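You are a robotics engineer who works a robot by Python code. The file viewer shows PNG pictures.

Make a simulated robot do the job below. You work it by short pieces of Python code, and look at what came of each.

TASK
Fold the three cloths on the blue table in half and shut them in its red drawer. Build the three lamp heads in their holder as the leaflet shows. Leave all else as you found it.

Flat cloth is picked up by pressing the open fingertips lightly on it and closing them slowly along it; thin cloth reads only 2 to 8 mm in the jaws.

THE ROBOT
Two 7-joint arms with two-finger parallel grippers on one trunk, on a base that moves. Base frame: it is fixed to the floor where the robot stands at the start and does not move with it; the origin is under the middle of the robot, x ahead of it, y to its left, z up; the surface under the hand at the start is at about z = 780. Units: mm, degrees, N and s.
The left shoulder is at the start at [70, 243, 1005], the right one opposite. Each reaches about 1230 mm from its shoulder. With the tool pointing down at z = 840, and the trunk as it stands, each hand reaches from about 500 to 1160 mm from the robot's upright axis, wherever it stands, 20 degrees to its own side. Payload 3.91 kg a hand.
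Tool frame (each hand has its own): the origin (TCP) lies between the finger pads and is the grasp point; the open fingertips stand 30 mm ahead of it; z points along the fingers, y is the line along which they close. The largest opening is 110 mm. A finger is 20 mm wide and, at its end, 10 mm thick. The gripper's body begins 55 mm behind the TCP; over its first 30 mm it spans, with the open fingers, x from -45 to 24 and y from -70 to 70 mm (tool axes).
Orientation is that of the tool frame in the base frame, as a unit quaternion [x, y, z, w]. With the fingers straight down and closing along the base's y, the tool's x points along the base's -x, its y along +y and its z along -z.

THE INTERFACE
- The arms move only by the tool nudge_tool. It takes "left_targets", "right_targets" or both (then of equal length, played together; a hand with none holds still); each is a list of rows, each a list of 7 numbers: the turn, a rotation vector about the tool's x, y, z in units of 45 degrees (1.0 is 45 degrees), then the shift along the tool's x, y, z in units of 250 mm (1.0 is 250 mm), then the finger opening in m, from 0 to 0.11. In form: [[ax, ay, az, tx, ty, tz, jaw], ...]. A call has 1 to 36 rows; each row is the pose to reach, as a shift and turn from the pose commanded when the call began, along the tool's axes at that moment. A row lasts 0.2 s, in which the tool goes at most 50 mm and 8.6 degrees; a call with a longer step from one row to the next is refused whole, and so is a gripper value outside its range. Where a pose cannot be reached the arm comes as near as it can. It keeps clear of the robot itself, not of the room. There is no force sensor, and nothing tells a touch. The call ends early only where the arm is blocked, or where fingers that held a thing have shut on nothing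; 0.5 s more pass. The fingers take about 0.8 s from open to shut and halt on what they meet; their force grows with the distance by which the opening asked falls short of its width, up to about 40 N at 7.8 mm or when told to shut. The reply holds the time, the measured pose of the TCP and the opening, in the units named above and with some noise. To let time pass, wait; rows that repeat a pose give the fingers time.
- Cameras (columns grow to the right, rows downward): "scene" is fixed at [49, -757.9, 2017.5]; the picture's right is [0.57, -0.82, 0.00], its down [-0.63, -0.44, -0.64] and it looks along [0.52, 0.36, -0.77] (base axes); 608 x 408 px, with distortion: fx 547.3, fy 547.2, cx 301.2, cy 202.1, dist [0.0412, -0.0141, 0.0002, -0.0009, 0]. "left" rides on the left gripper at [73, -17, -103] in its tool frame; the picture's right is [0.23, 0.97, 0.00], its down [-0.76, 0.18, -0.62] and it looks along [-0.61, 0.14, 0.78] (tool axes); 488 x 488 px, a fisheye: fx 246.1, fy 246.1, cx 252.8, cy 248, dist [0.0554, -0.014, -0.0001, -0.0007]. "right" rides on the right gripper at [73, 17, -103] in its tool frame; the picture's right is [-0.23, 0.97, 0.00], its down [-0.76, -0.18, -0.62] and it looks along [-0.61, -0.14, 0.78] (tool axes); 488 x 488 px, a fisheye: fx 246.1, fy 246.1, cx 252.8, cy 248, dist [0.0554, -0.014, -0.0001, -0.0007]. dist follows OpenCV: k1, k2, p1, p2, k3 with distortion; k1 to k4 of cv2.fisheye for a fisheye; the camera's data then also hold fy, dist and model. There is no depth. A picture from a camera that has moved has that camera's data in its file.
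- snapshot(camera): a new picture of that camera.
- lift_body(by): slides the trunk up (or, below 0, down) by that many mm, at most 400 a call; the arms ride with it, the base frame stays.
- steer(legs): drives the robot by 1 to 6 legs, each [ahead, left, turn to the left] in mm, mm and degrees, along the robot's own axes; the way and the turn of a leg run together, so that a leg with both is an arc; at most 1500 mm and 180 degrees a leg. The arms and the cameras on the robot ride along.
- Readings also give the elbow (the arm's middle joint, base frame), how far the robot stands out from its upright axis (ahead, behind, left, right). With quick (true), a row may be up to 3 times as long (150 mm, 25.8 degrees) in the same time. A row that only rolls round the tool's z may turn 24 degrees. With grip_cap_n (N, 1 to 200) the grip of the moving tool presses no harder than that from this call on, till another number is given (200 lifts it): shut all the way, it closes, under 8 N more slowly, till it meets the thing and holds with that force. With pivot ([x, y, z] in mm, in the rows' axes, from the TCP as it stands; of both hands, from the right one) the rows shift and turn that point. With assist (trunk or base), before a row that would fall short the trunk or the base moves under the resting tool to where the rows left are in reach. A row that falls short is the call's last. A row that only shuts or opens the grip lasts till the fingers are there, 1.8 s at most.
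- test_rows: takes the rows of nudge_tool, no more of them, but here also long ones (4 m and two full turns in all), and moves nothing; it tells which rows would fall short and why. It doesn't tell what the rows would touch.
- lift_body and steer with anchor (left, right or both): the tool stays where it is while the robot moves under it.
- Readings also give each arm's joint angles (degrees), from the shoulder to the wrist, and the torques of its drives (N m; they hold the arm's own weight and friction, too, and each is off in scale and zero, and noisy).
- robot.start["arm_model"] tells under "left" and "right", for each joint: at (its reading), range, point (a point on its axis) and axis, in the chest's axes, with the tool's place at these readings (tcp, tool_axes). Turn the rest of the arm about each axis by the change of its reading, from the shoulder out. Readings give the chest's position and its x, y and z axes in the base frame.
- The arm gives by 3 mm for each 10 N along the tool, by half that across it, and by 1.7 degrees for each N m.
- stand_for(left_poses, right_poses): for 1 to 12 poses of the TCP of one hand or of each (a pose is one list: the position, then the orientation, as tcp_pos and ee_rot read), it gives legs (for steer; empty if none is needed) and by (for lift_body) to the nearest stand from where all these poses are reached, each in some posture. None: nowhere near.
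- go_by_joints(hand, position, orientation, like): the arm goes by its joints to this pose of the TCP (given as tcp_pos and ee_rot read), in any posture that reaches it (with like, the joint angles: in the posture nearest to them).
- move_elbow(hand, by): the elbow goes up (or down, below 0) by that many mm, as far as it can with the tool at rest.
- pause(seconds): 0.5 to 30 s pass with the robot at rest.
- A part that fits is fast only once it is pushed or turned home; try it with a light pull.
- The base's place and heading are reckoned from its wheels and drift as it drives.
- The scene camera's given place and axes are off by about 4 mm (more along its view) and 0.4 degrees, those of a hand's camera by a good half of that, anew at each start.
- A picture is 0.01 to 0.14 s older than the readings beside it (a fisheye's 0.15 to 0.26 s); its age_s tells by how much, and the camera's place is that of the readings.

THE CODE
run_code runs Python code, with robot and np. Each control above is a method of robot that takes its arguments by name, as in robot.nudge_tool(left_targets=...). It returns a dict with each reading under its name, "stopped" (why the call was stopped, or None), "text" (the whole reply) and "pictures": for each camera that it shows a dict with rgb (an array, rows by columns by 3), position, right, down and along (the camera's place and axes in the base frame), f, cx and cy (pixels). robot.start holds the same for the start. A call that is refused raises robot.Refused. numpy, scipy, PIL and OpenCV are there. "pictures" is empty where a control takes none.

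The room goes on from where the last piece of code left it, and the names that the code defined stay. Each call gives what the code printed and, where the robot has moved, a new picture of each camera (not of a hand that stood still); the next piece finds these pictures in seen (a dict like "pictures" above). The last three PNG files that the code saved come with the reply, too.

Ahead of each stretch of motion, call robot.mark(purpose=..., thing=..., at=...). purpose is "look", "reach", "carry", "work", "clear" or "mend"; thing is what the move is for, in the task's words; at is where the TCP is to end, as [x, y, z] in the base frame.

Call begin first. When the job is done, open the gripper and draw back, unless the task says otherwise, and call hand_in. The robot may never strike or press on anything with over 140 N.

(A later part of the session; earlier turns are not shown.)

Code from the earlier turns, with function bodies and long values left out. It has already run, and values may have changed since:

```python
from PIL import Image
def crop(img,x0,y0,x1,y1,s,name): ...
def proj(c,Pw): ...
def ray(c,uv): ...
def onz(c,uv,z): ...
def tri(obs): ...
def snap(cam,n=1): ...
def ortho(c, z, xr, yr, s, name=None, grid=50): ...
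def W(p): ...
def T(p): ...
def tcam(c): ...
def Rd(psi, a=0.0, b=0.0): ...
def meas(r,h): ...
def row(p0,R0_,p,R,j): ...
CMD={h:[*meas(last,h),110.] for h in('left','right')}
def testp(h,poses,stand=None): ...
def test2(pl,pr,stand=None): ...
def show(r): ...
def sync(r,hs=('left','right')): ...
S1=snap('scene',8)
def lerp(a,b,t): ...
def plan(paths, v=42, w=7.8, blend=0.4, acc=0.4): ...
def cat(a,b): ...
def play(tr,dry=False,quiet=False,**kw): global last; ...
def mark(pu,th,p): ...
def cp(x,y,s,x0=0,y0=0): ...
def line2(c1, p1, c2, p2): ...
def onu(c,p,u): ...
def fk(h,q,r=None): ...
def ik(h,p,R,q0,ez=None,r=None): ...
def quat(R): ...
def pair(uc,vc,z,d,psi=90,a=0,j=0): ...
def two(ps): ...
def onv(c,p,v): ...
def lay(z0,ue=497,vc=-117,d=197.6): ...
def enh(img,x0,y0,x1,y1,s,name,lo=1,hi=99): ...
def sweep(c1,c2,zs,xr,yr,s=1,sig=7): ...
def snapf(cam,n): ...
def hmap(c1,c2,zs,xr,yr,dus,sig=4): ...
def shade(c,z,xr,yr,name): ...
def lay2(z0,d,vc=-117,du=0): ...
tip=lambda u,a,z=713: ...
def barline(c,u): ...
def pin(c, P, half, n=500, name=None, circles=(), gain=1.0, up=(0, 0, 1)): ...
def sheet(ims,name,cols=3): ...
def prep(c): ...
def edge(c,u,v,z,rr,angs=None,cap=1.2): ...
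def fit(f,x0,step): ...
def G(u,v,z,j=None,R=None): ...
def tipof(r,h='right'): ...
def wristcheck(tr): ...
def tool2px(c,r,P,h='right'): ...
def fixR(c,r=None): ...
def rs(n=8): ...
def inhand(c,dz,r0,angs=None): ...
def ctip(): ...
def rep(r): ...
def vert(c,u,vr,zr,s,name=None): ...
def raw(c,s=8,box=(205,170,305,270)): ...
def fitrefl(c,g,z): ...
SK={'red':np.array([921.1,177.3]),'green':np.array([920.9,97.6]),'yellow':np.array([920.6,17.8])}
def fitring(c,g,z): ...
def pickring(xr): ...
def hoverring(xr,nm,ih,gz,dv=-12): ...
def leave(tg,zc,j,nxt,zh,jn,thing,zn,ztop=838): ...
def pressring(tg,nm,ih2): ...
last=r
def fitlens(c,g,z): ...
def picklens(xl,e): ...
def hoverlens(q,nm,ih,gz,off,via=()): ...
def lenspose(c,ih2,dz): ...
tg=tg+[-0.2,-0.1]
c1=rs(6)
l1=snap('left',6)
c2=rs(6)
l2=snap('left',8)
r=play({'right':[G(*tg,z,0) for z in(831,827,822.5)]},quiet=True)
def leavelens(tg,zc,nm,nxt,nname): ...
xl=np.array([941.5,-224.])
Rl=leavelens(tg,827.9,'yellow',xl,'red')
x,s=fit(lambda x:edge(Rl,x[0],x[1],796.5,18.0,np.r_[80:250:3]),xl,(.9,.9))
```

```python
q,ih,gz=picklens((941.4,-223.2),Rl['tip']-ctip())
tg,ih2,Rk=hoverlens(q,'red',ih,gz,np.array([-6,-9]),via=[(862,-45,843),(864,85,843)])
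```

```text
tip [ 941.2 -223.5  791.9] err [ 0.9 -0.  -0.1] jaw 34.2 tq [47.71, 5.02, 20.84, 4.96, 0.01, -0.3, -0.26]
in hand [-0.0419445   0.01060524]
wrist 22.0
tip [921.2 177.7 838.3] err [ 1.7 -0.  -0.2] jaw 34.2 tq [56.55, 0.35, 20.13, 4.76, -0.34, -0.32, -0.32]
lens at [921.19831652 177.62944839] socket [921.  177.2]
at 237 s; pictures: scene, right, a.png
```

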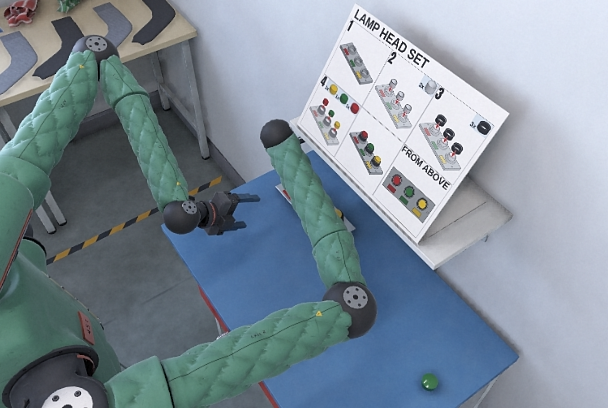

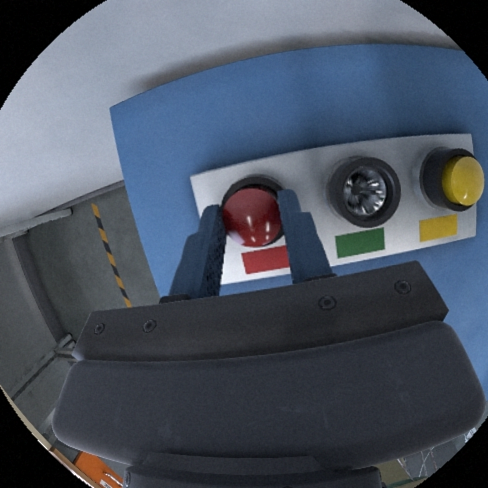

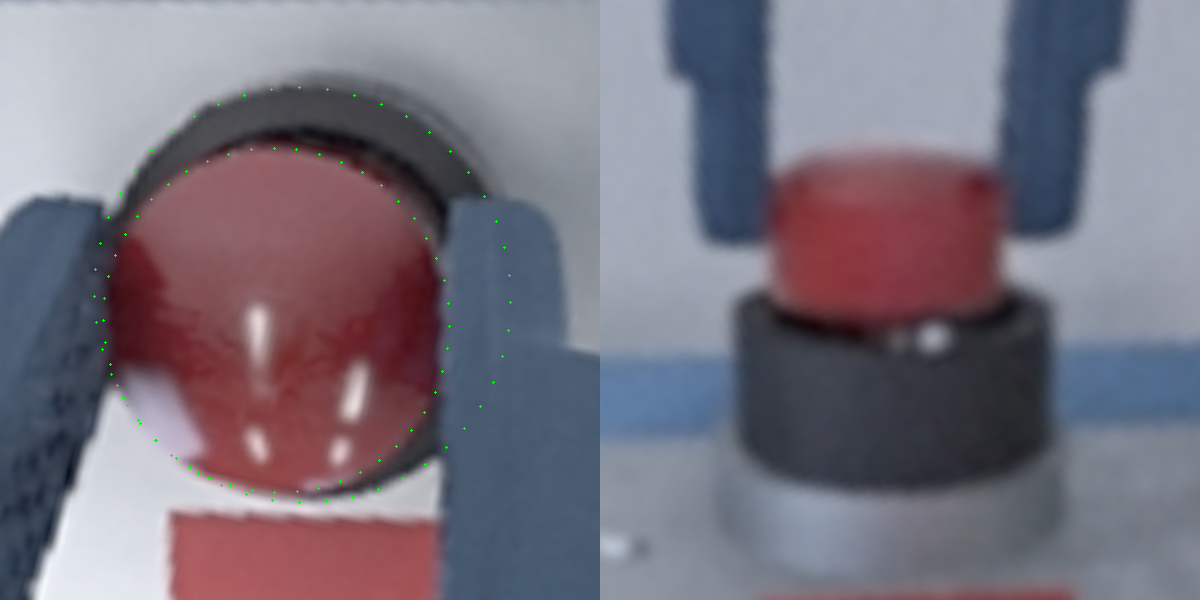

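```python
def presslens(tg,nm):
    mark('work',nm+' lens',G(*tg,828)[0])
    r=play({'right':[G(*tg,z,0) for z in(837,835,833,831,829,827,825.5)]},quiet=True); rep(r)
    assert tipof(r)[2]<831
    r=play({'right':[G(*tg,z,0) for z in(822,819,816.5)]},quiet=True); rep(r)
    c1=rs(6); l1=snap('left',6)
    r=play({'right':[G(*tg,z,0) for z in(824,830,833,833.5)]},quiet=True); rep(r)
    c2=rs(6); l2=snap('left',8)
    sheet([raw(q_,5,(200,165,305,270)) for q_ in(c1,c2)],'a.png',2)
    sheet([pin(l,(*SK[nm],825),45,600,gain=1.3) for l in(l1,l2)],'b.png',2)
tg=tg+[-0.1,-0.5]
presslens(tg,'red')
```

```text
tip [921.2 177.  828.4] err [ 1.7 -0.2  2.9] jaw 34.2 tq [49.49, -1.18, 17.16, 4.77, -0.15, -0.47, -0.26]
tip [921.1 177.  827.5] err [ 1.7 -0.2 11. ] jaw 34.2 tq [35.62, 0.12, 6.07, 1.83, 1.38, -0.15, -0.25]
tip [920.6 177.  833.3] err [ 1.2 -0.2 -0.2] jaw 34.2 tq [56.81, -1.53, 20.25, 3.83, -0.45, -0.37, -0.41]
at 241 s; pictures: scene, right, a.png, b.png
```

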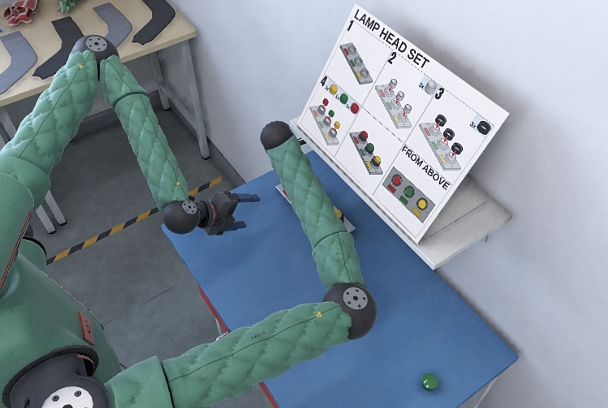

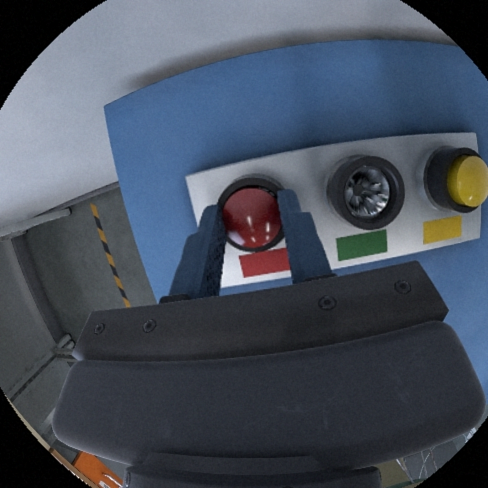

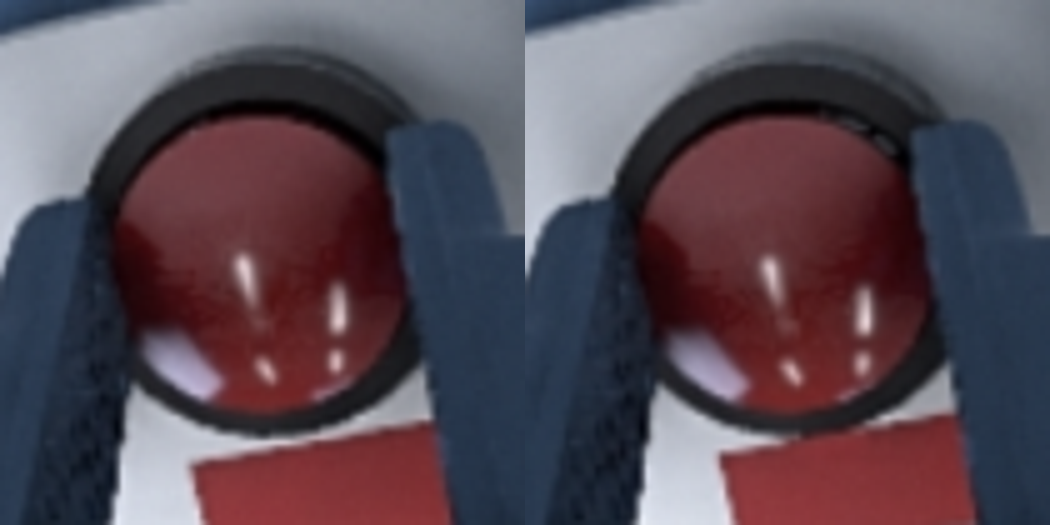

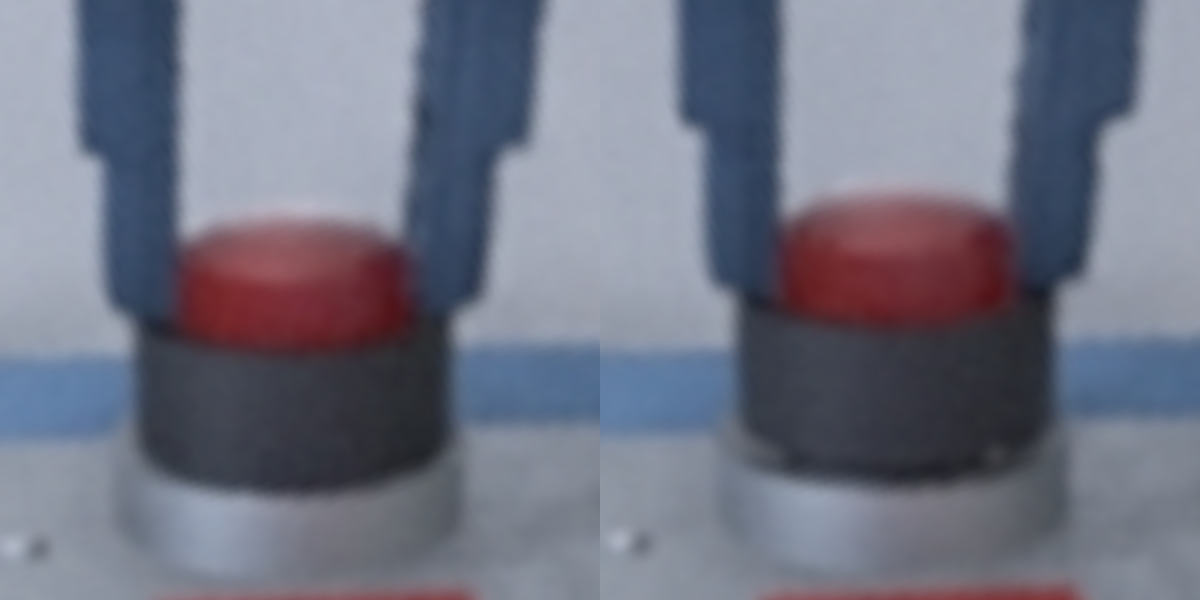

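```python
mark('work','red lens',G(*tg,828)[0])
r=play({'right':[G(*tg,z,0) for z in(831,827,822.5)]},quiet=True); rep(r)
xl=np.array([824.5,-467.])
Rl=leavelens(tg,827.6,'red',xl,'green')
x,s=fit(lambda x:edge(Rl,x[0],x[1],796.5,18.0,np.r_[80:250:3]),xl,(1.2,1.2)); print(x,Rl['tip'])
sheet([pin(Rl,(*xl,797),30,600,circles=[(x[0],x[1],796.5,18)]),pin(snap('left',8),(*SK['red'],820),45,600,gain=1.3)],'a.png',2)
```

```text
tip [920.7 176.9 827.6] err [ 1.2 -0.3  5.1] jaw 34.2 tq [45.69, 0.26, 13.87, 2.74, 0.84, -0.4, -0.19]
wrist 17.8
[919. 177. 830.] [919. 177. 837.] [919. 175. 848.] [915. 145. 849.] [909. 104. 849.] [903.  64. 849.] [897.  23. 849.] [891. -18. 848.] tip [ 824.3 -467.3  811.8] err [ 0.5 -0.3 -0.2] jaw 52.4 tq [30.84, 11.12, 19.5, 2.55, -0.25, -0.55, -0.13]
[ 823.73811585 -466.82697687] [ 824.29444051 -467.25811062  811.80583601]
at 248 s; pictures: scene, right, a.png
```

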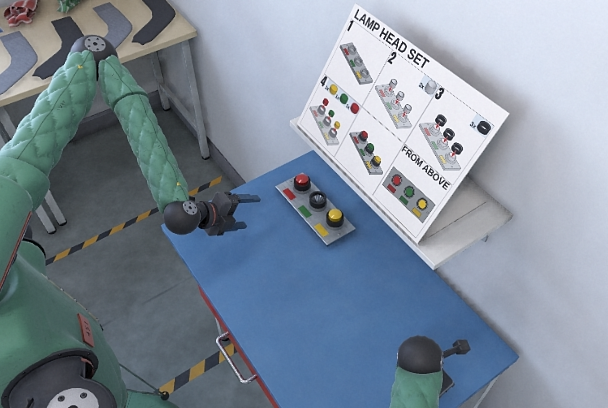

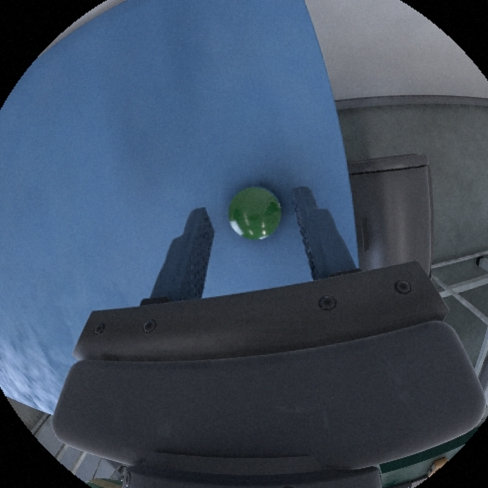

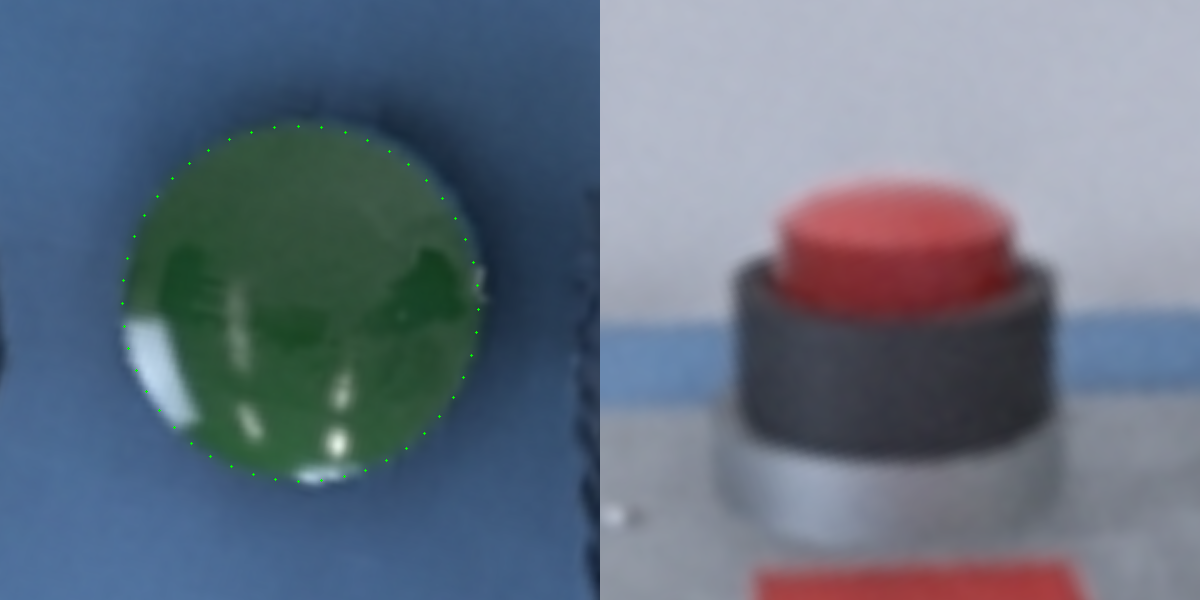

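```python
q,ih,gz=picklens((824.0,-467.0),Rl['tip']-ctip())
tg,ih2,Rk=hoverlens(q,'green',ih,gz,np.array([-10,-2]),via=[(848,-60,843),(858,80,843)])
```

```text
tip [ 824.1 -466.8  791.6] err [ 0.6 -0.  -0.5] jaw 34.2 tq [31.2, 11.66, 19.48, 3.05, -0.16, -0.64, -0.21]
in hand [-0.39156809 -0.38070803]
wrist 23.7
tip [921.6  97.8 838. ] err [ 1.7 -0.6 -0.5] jaw 34.2 tq [54.73, -0.06, 21.48, 3.79, -0.06, -0.2, -0.09]
lens at [921.30558418  97.58037506] socket [921.   97.6]
at 256 s; pictures: scene, right, a.png
```

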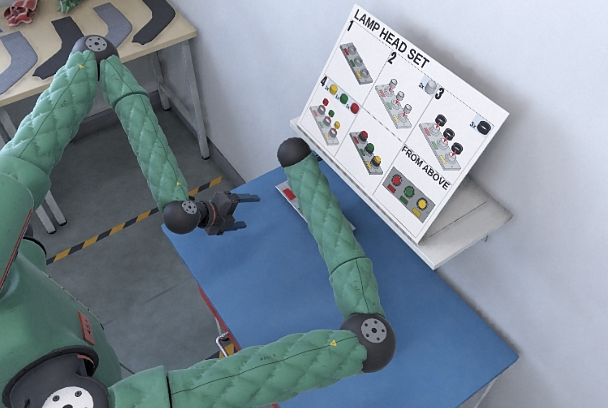

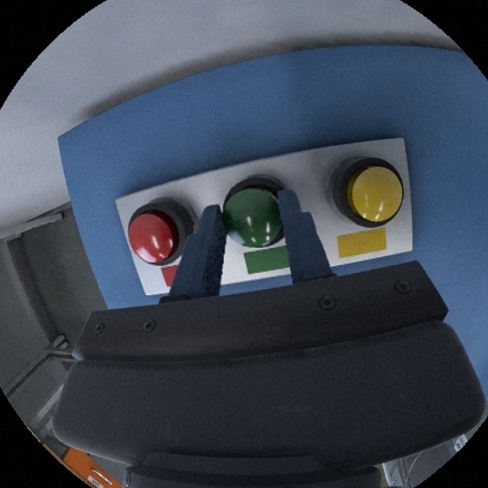

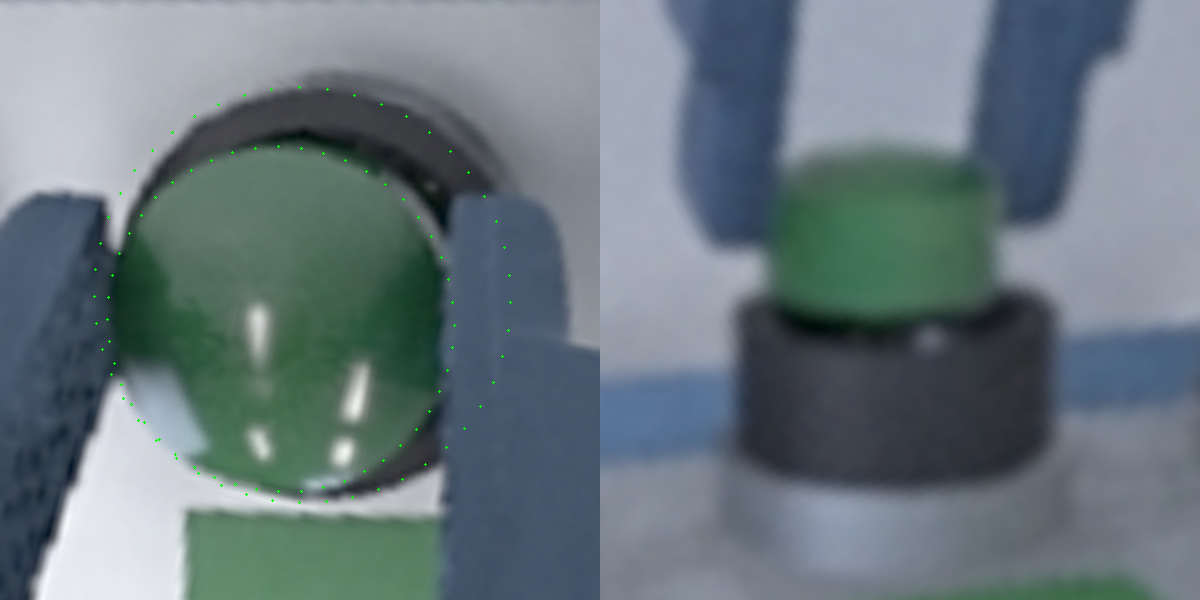

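```python
r=robot.pause(seconds=0.5); last=r; rep(r)
Rk=rs(10); t=Rk['tip']
x,s=fit(lambda x:edge(Rk,x[0],x[1],823.3,24.42,np.r_[-50:56:2,185:215:2]),SK['green'],(.7,.7)); print('ring',x,'lens',t[:2]+ih2)
sheet([pin(Rk,(*SK['green'],823.3),35,600,gain=1.5,circles=[(*SK['green'],823.3,24.42)]),pin(snap('left',6),(*SK['green'],825),45,600,gain=1.3)],'a.png',2)
```

```text
tip [921.5  98.1 838.1] err [ 1.6 -0.4 -0.4] jaw 34.2 tq [54.6, 1.4, 20.91, 4.8, -0.32, -0.44, -0.28]
ring [920.96973168  98.31286306] lens [921.21195986  97.80410333]
at 257 s; pictures: scene, a.png
```

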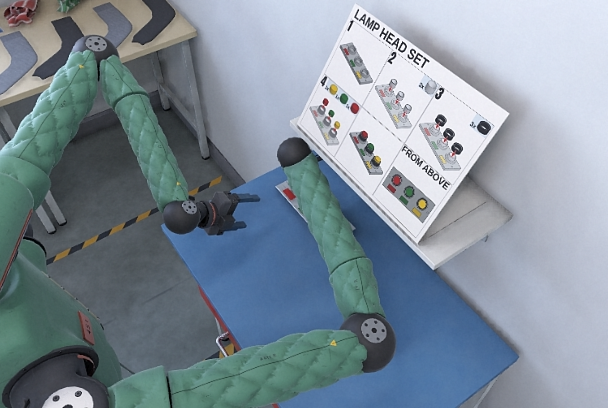

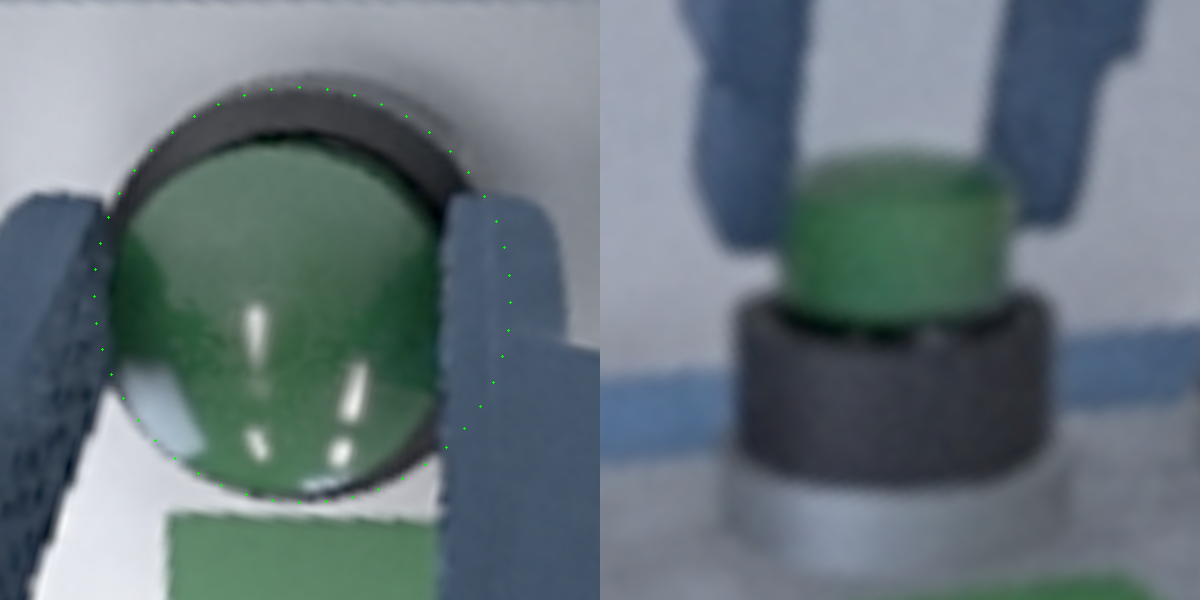

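```python
tg=tg+[-0.2,0.0]
presslens(tg,'green')
```

```text
tip [921.1  98.3 828.8] err [ 1.4 -0.2  3.3] jaw 34.2 tq [47.64, -0.75, 16.88, 1.54, -0.06, -0.51, -0.23]
tip [921.   98.3 827.6] err [ 1.3 -0.2 11.1] jaw 34.2 tq [34.56, 0.72, 4.0, 2.51, 1.72, -0.03, -0.09]
tip [921.5  98.1 833.3] err [ 1.8 -0.4 -0.2] jaw 34.2 tq [55.66, -0.91, 22.03, 2.9, -0.1, -0.39, -0.21]
at 260 s; pictures: scene, right, a.png, b.png
```

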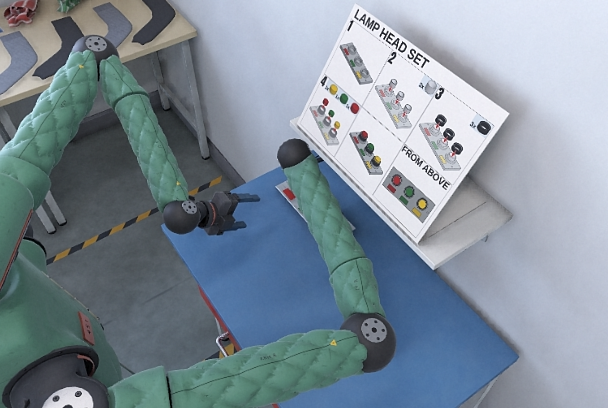

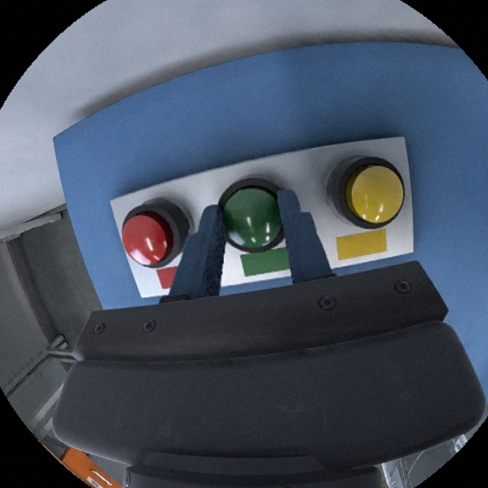

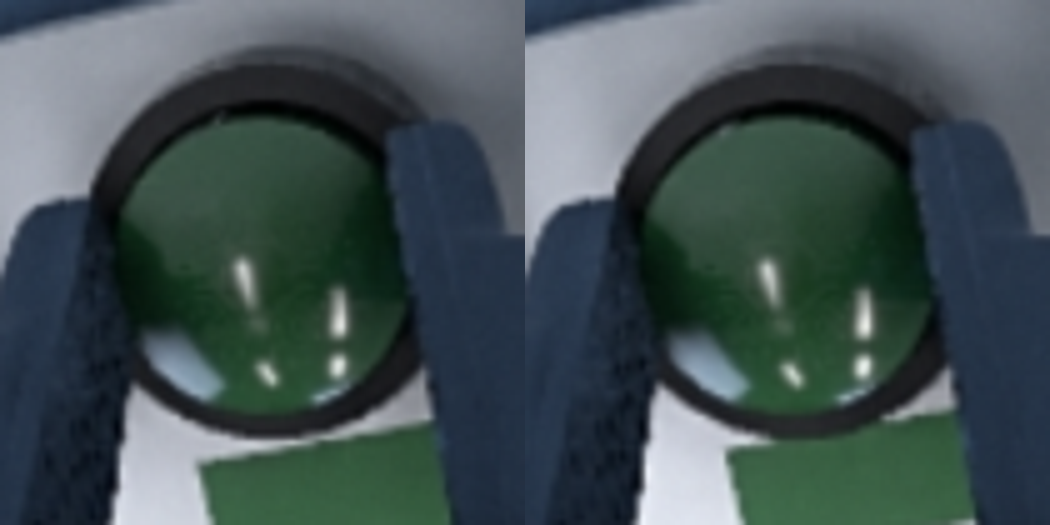

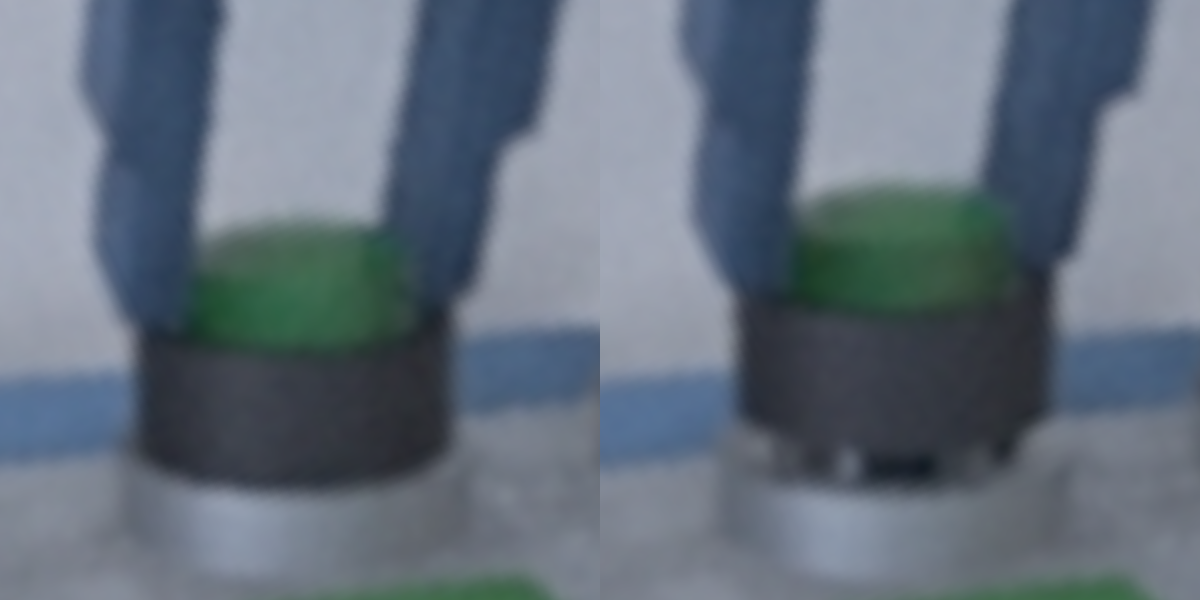

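```python
mark('work','green lens',G(*tg,828)[0])
r=play({'right':[G(*tg,z,0) for z in(831,827,822.5)]},quiet=True); rep(r)
mark('clear','green lens',G(730,-170,885)[0])
play({'right':[G(*tg,827,0),G(*tg,827.9,46)]},quiet=True)
tr=plan({'right':[G(*tg,849,48),G(850,30,853,66),G(730,-170,885,100)]},v=[12,34,42],blend=[0.15,0.45,0])
print('wrist',wristcheck(tr)); assert wristcheck(tr)>10
r=play(tr)
Lz=snap('left',10); Sz=snap('scene',8)
sheet([pin(Lz,(*SK[n],818),45,400,gain=1.3) for n in('red','green','yellow')],'a.png',3)
crop(Sz['rgb'],260,160,380,260,8,'b.png')
Image.fromarray(np.hstack([np.array(Image.fromarray(s_['rgb'][270:408,170:300]).resize((650,690),Image.BICUBIC)) for s_ in(S1,Sz)])).save('c.png')
```

```text
tip [921.3  98.  827.6] err [ 1.6 -0.5  5.1] jaw 34.2 tq [47.68, 1.13, 15.48, 2.46, 0.33, -0.1, -0.41]
wrist 17.2
rows 13
stopped: None clock 265.7 base [81.4, -35.5, -20.0] chest z 1082.6
left [699.3 136.2 874.7] err [ 0.6 -0.2 -0.6] rot 0.11 jaw 82.5 q [101.1, 46.4, -118.3, 143.2, 20.0, -86.1, 18.8] elb [ 548.  609. 1142.] tq [36.3, -4.54, 13.29, 3.62, -0.7, -0.57, 0.29]
right [ 722.7 -169.9  912.4] err [ 0.9  0.1 -0.4] rot 0.28 jaw 99.2 q [80.5, 52.3, -77.9, 132.4, -113.5, 92.7, 77.8] elb [ 516. -650. 1032.] tq [38.65, 5.06, 18.24, 2.16, -0.32, -0.23, 0.01]
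at 266 s; pictures: scene, right, a.png, b.png, c.png
```

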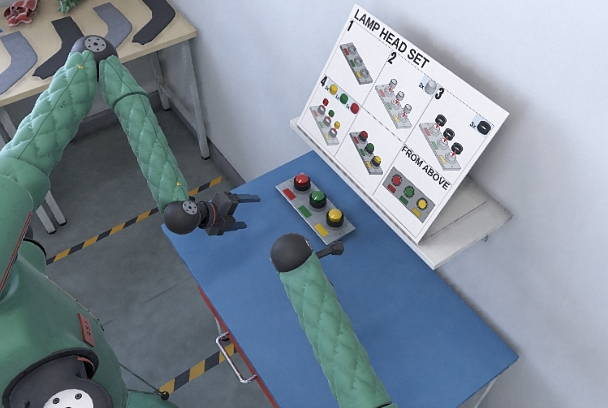

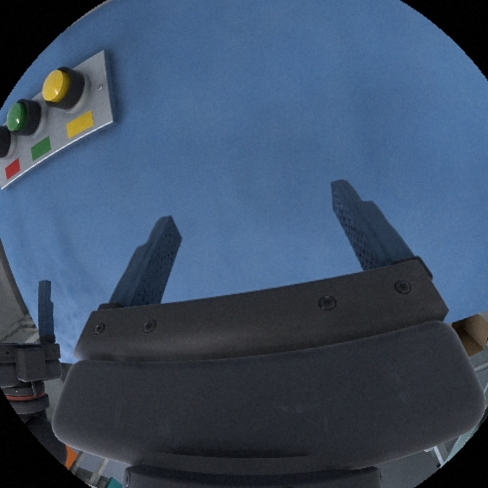

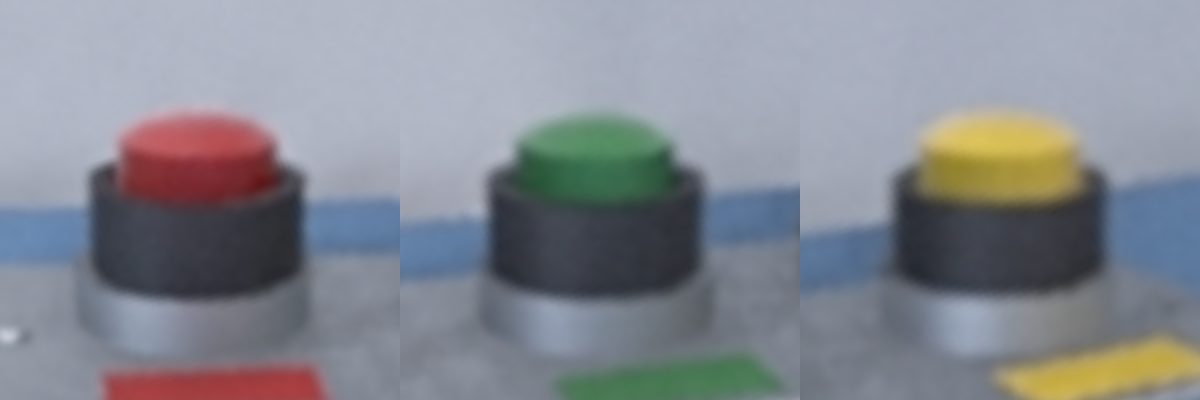

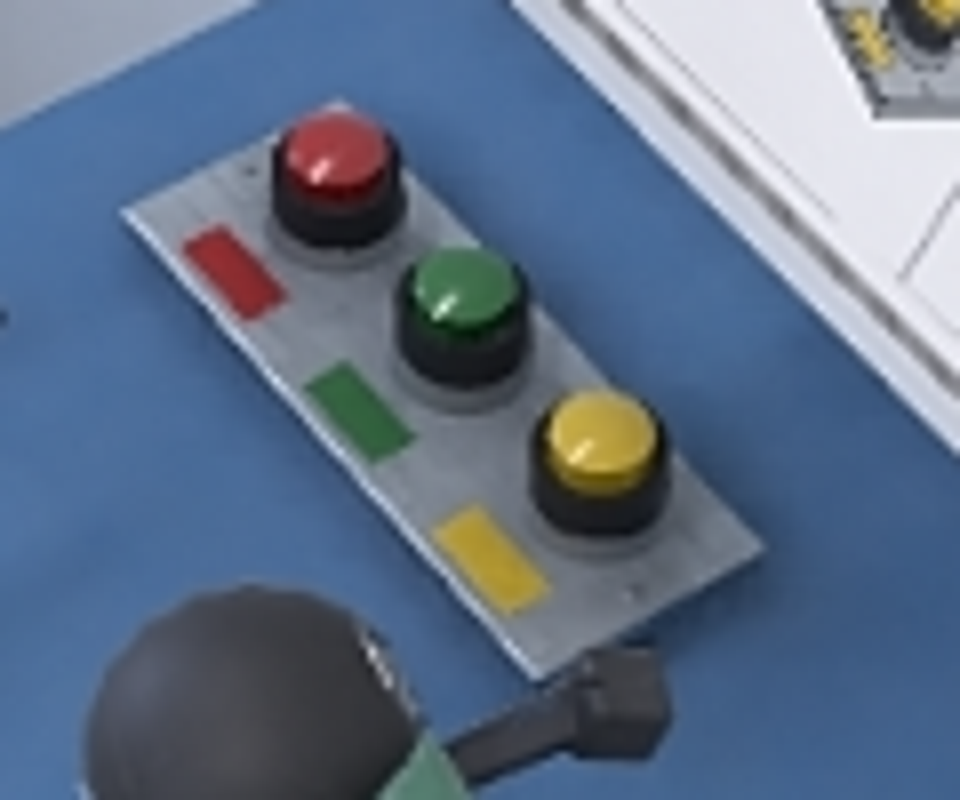

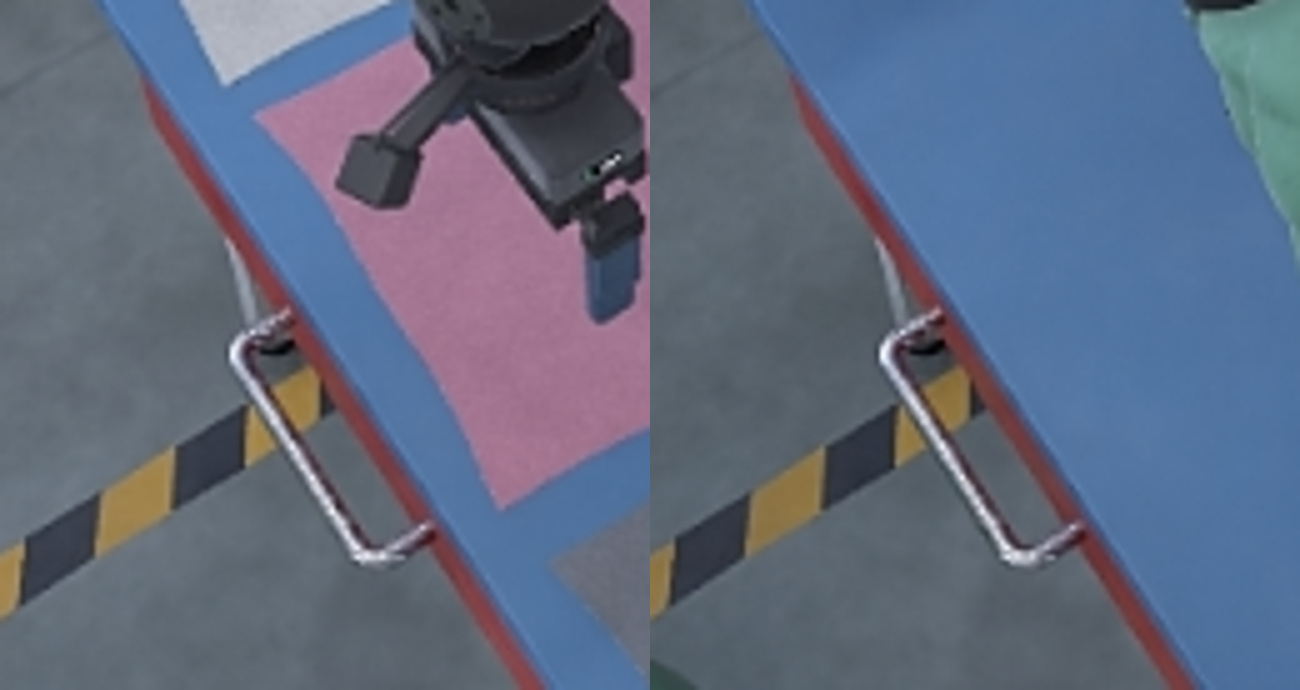

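Request:
hand_in()

```text
Handed in.
```

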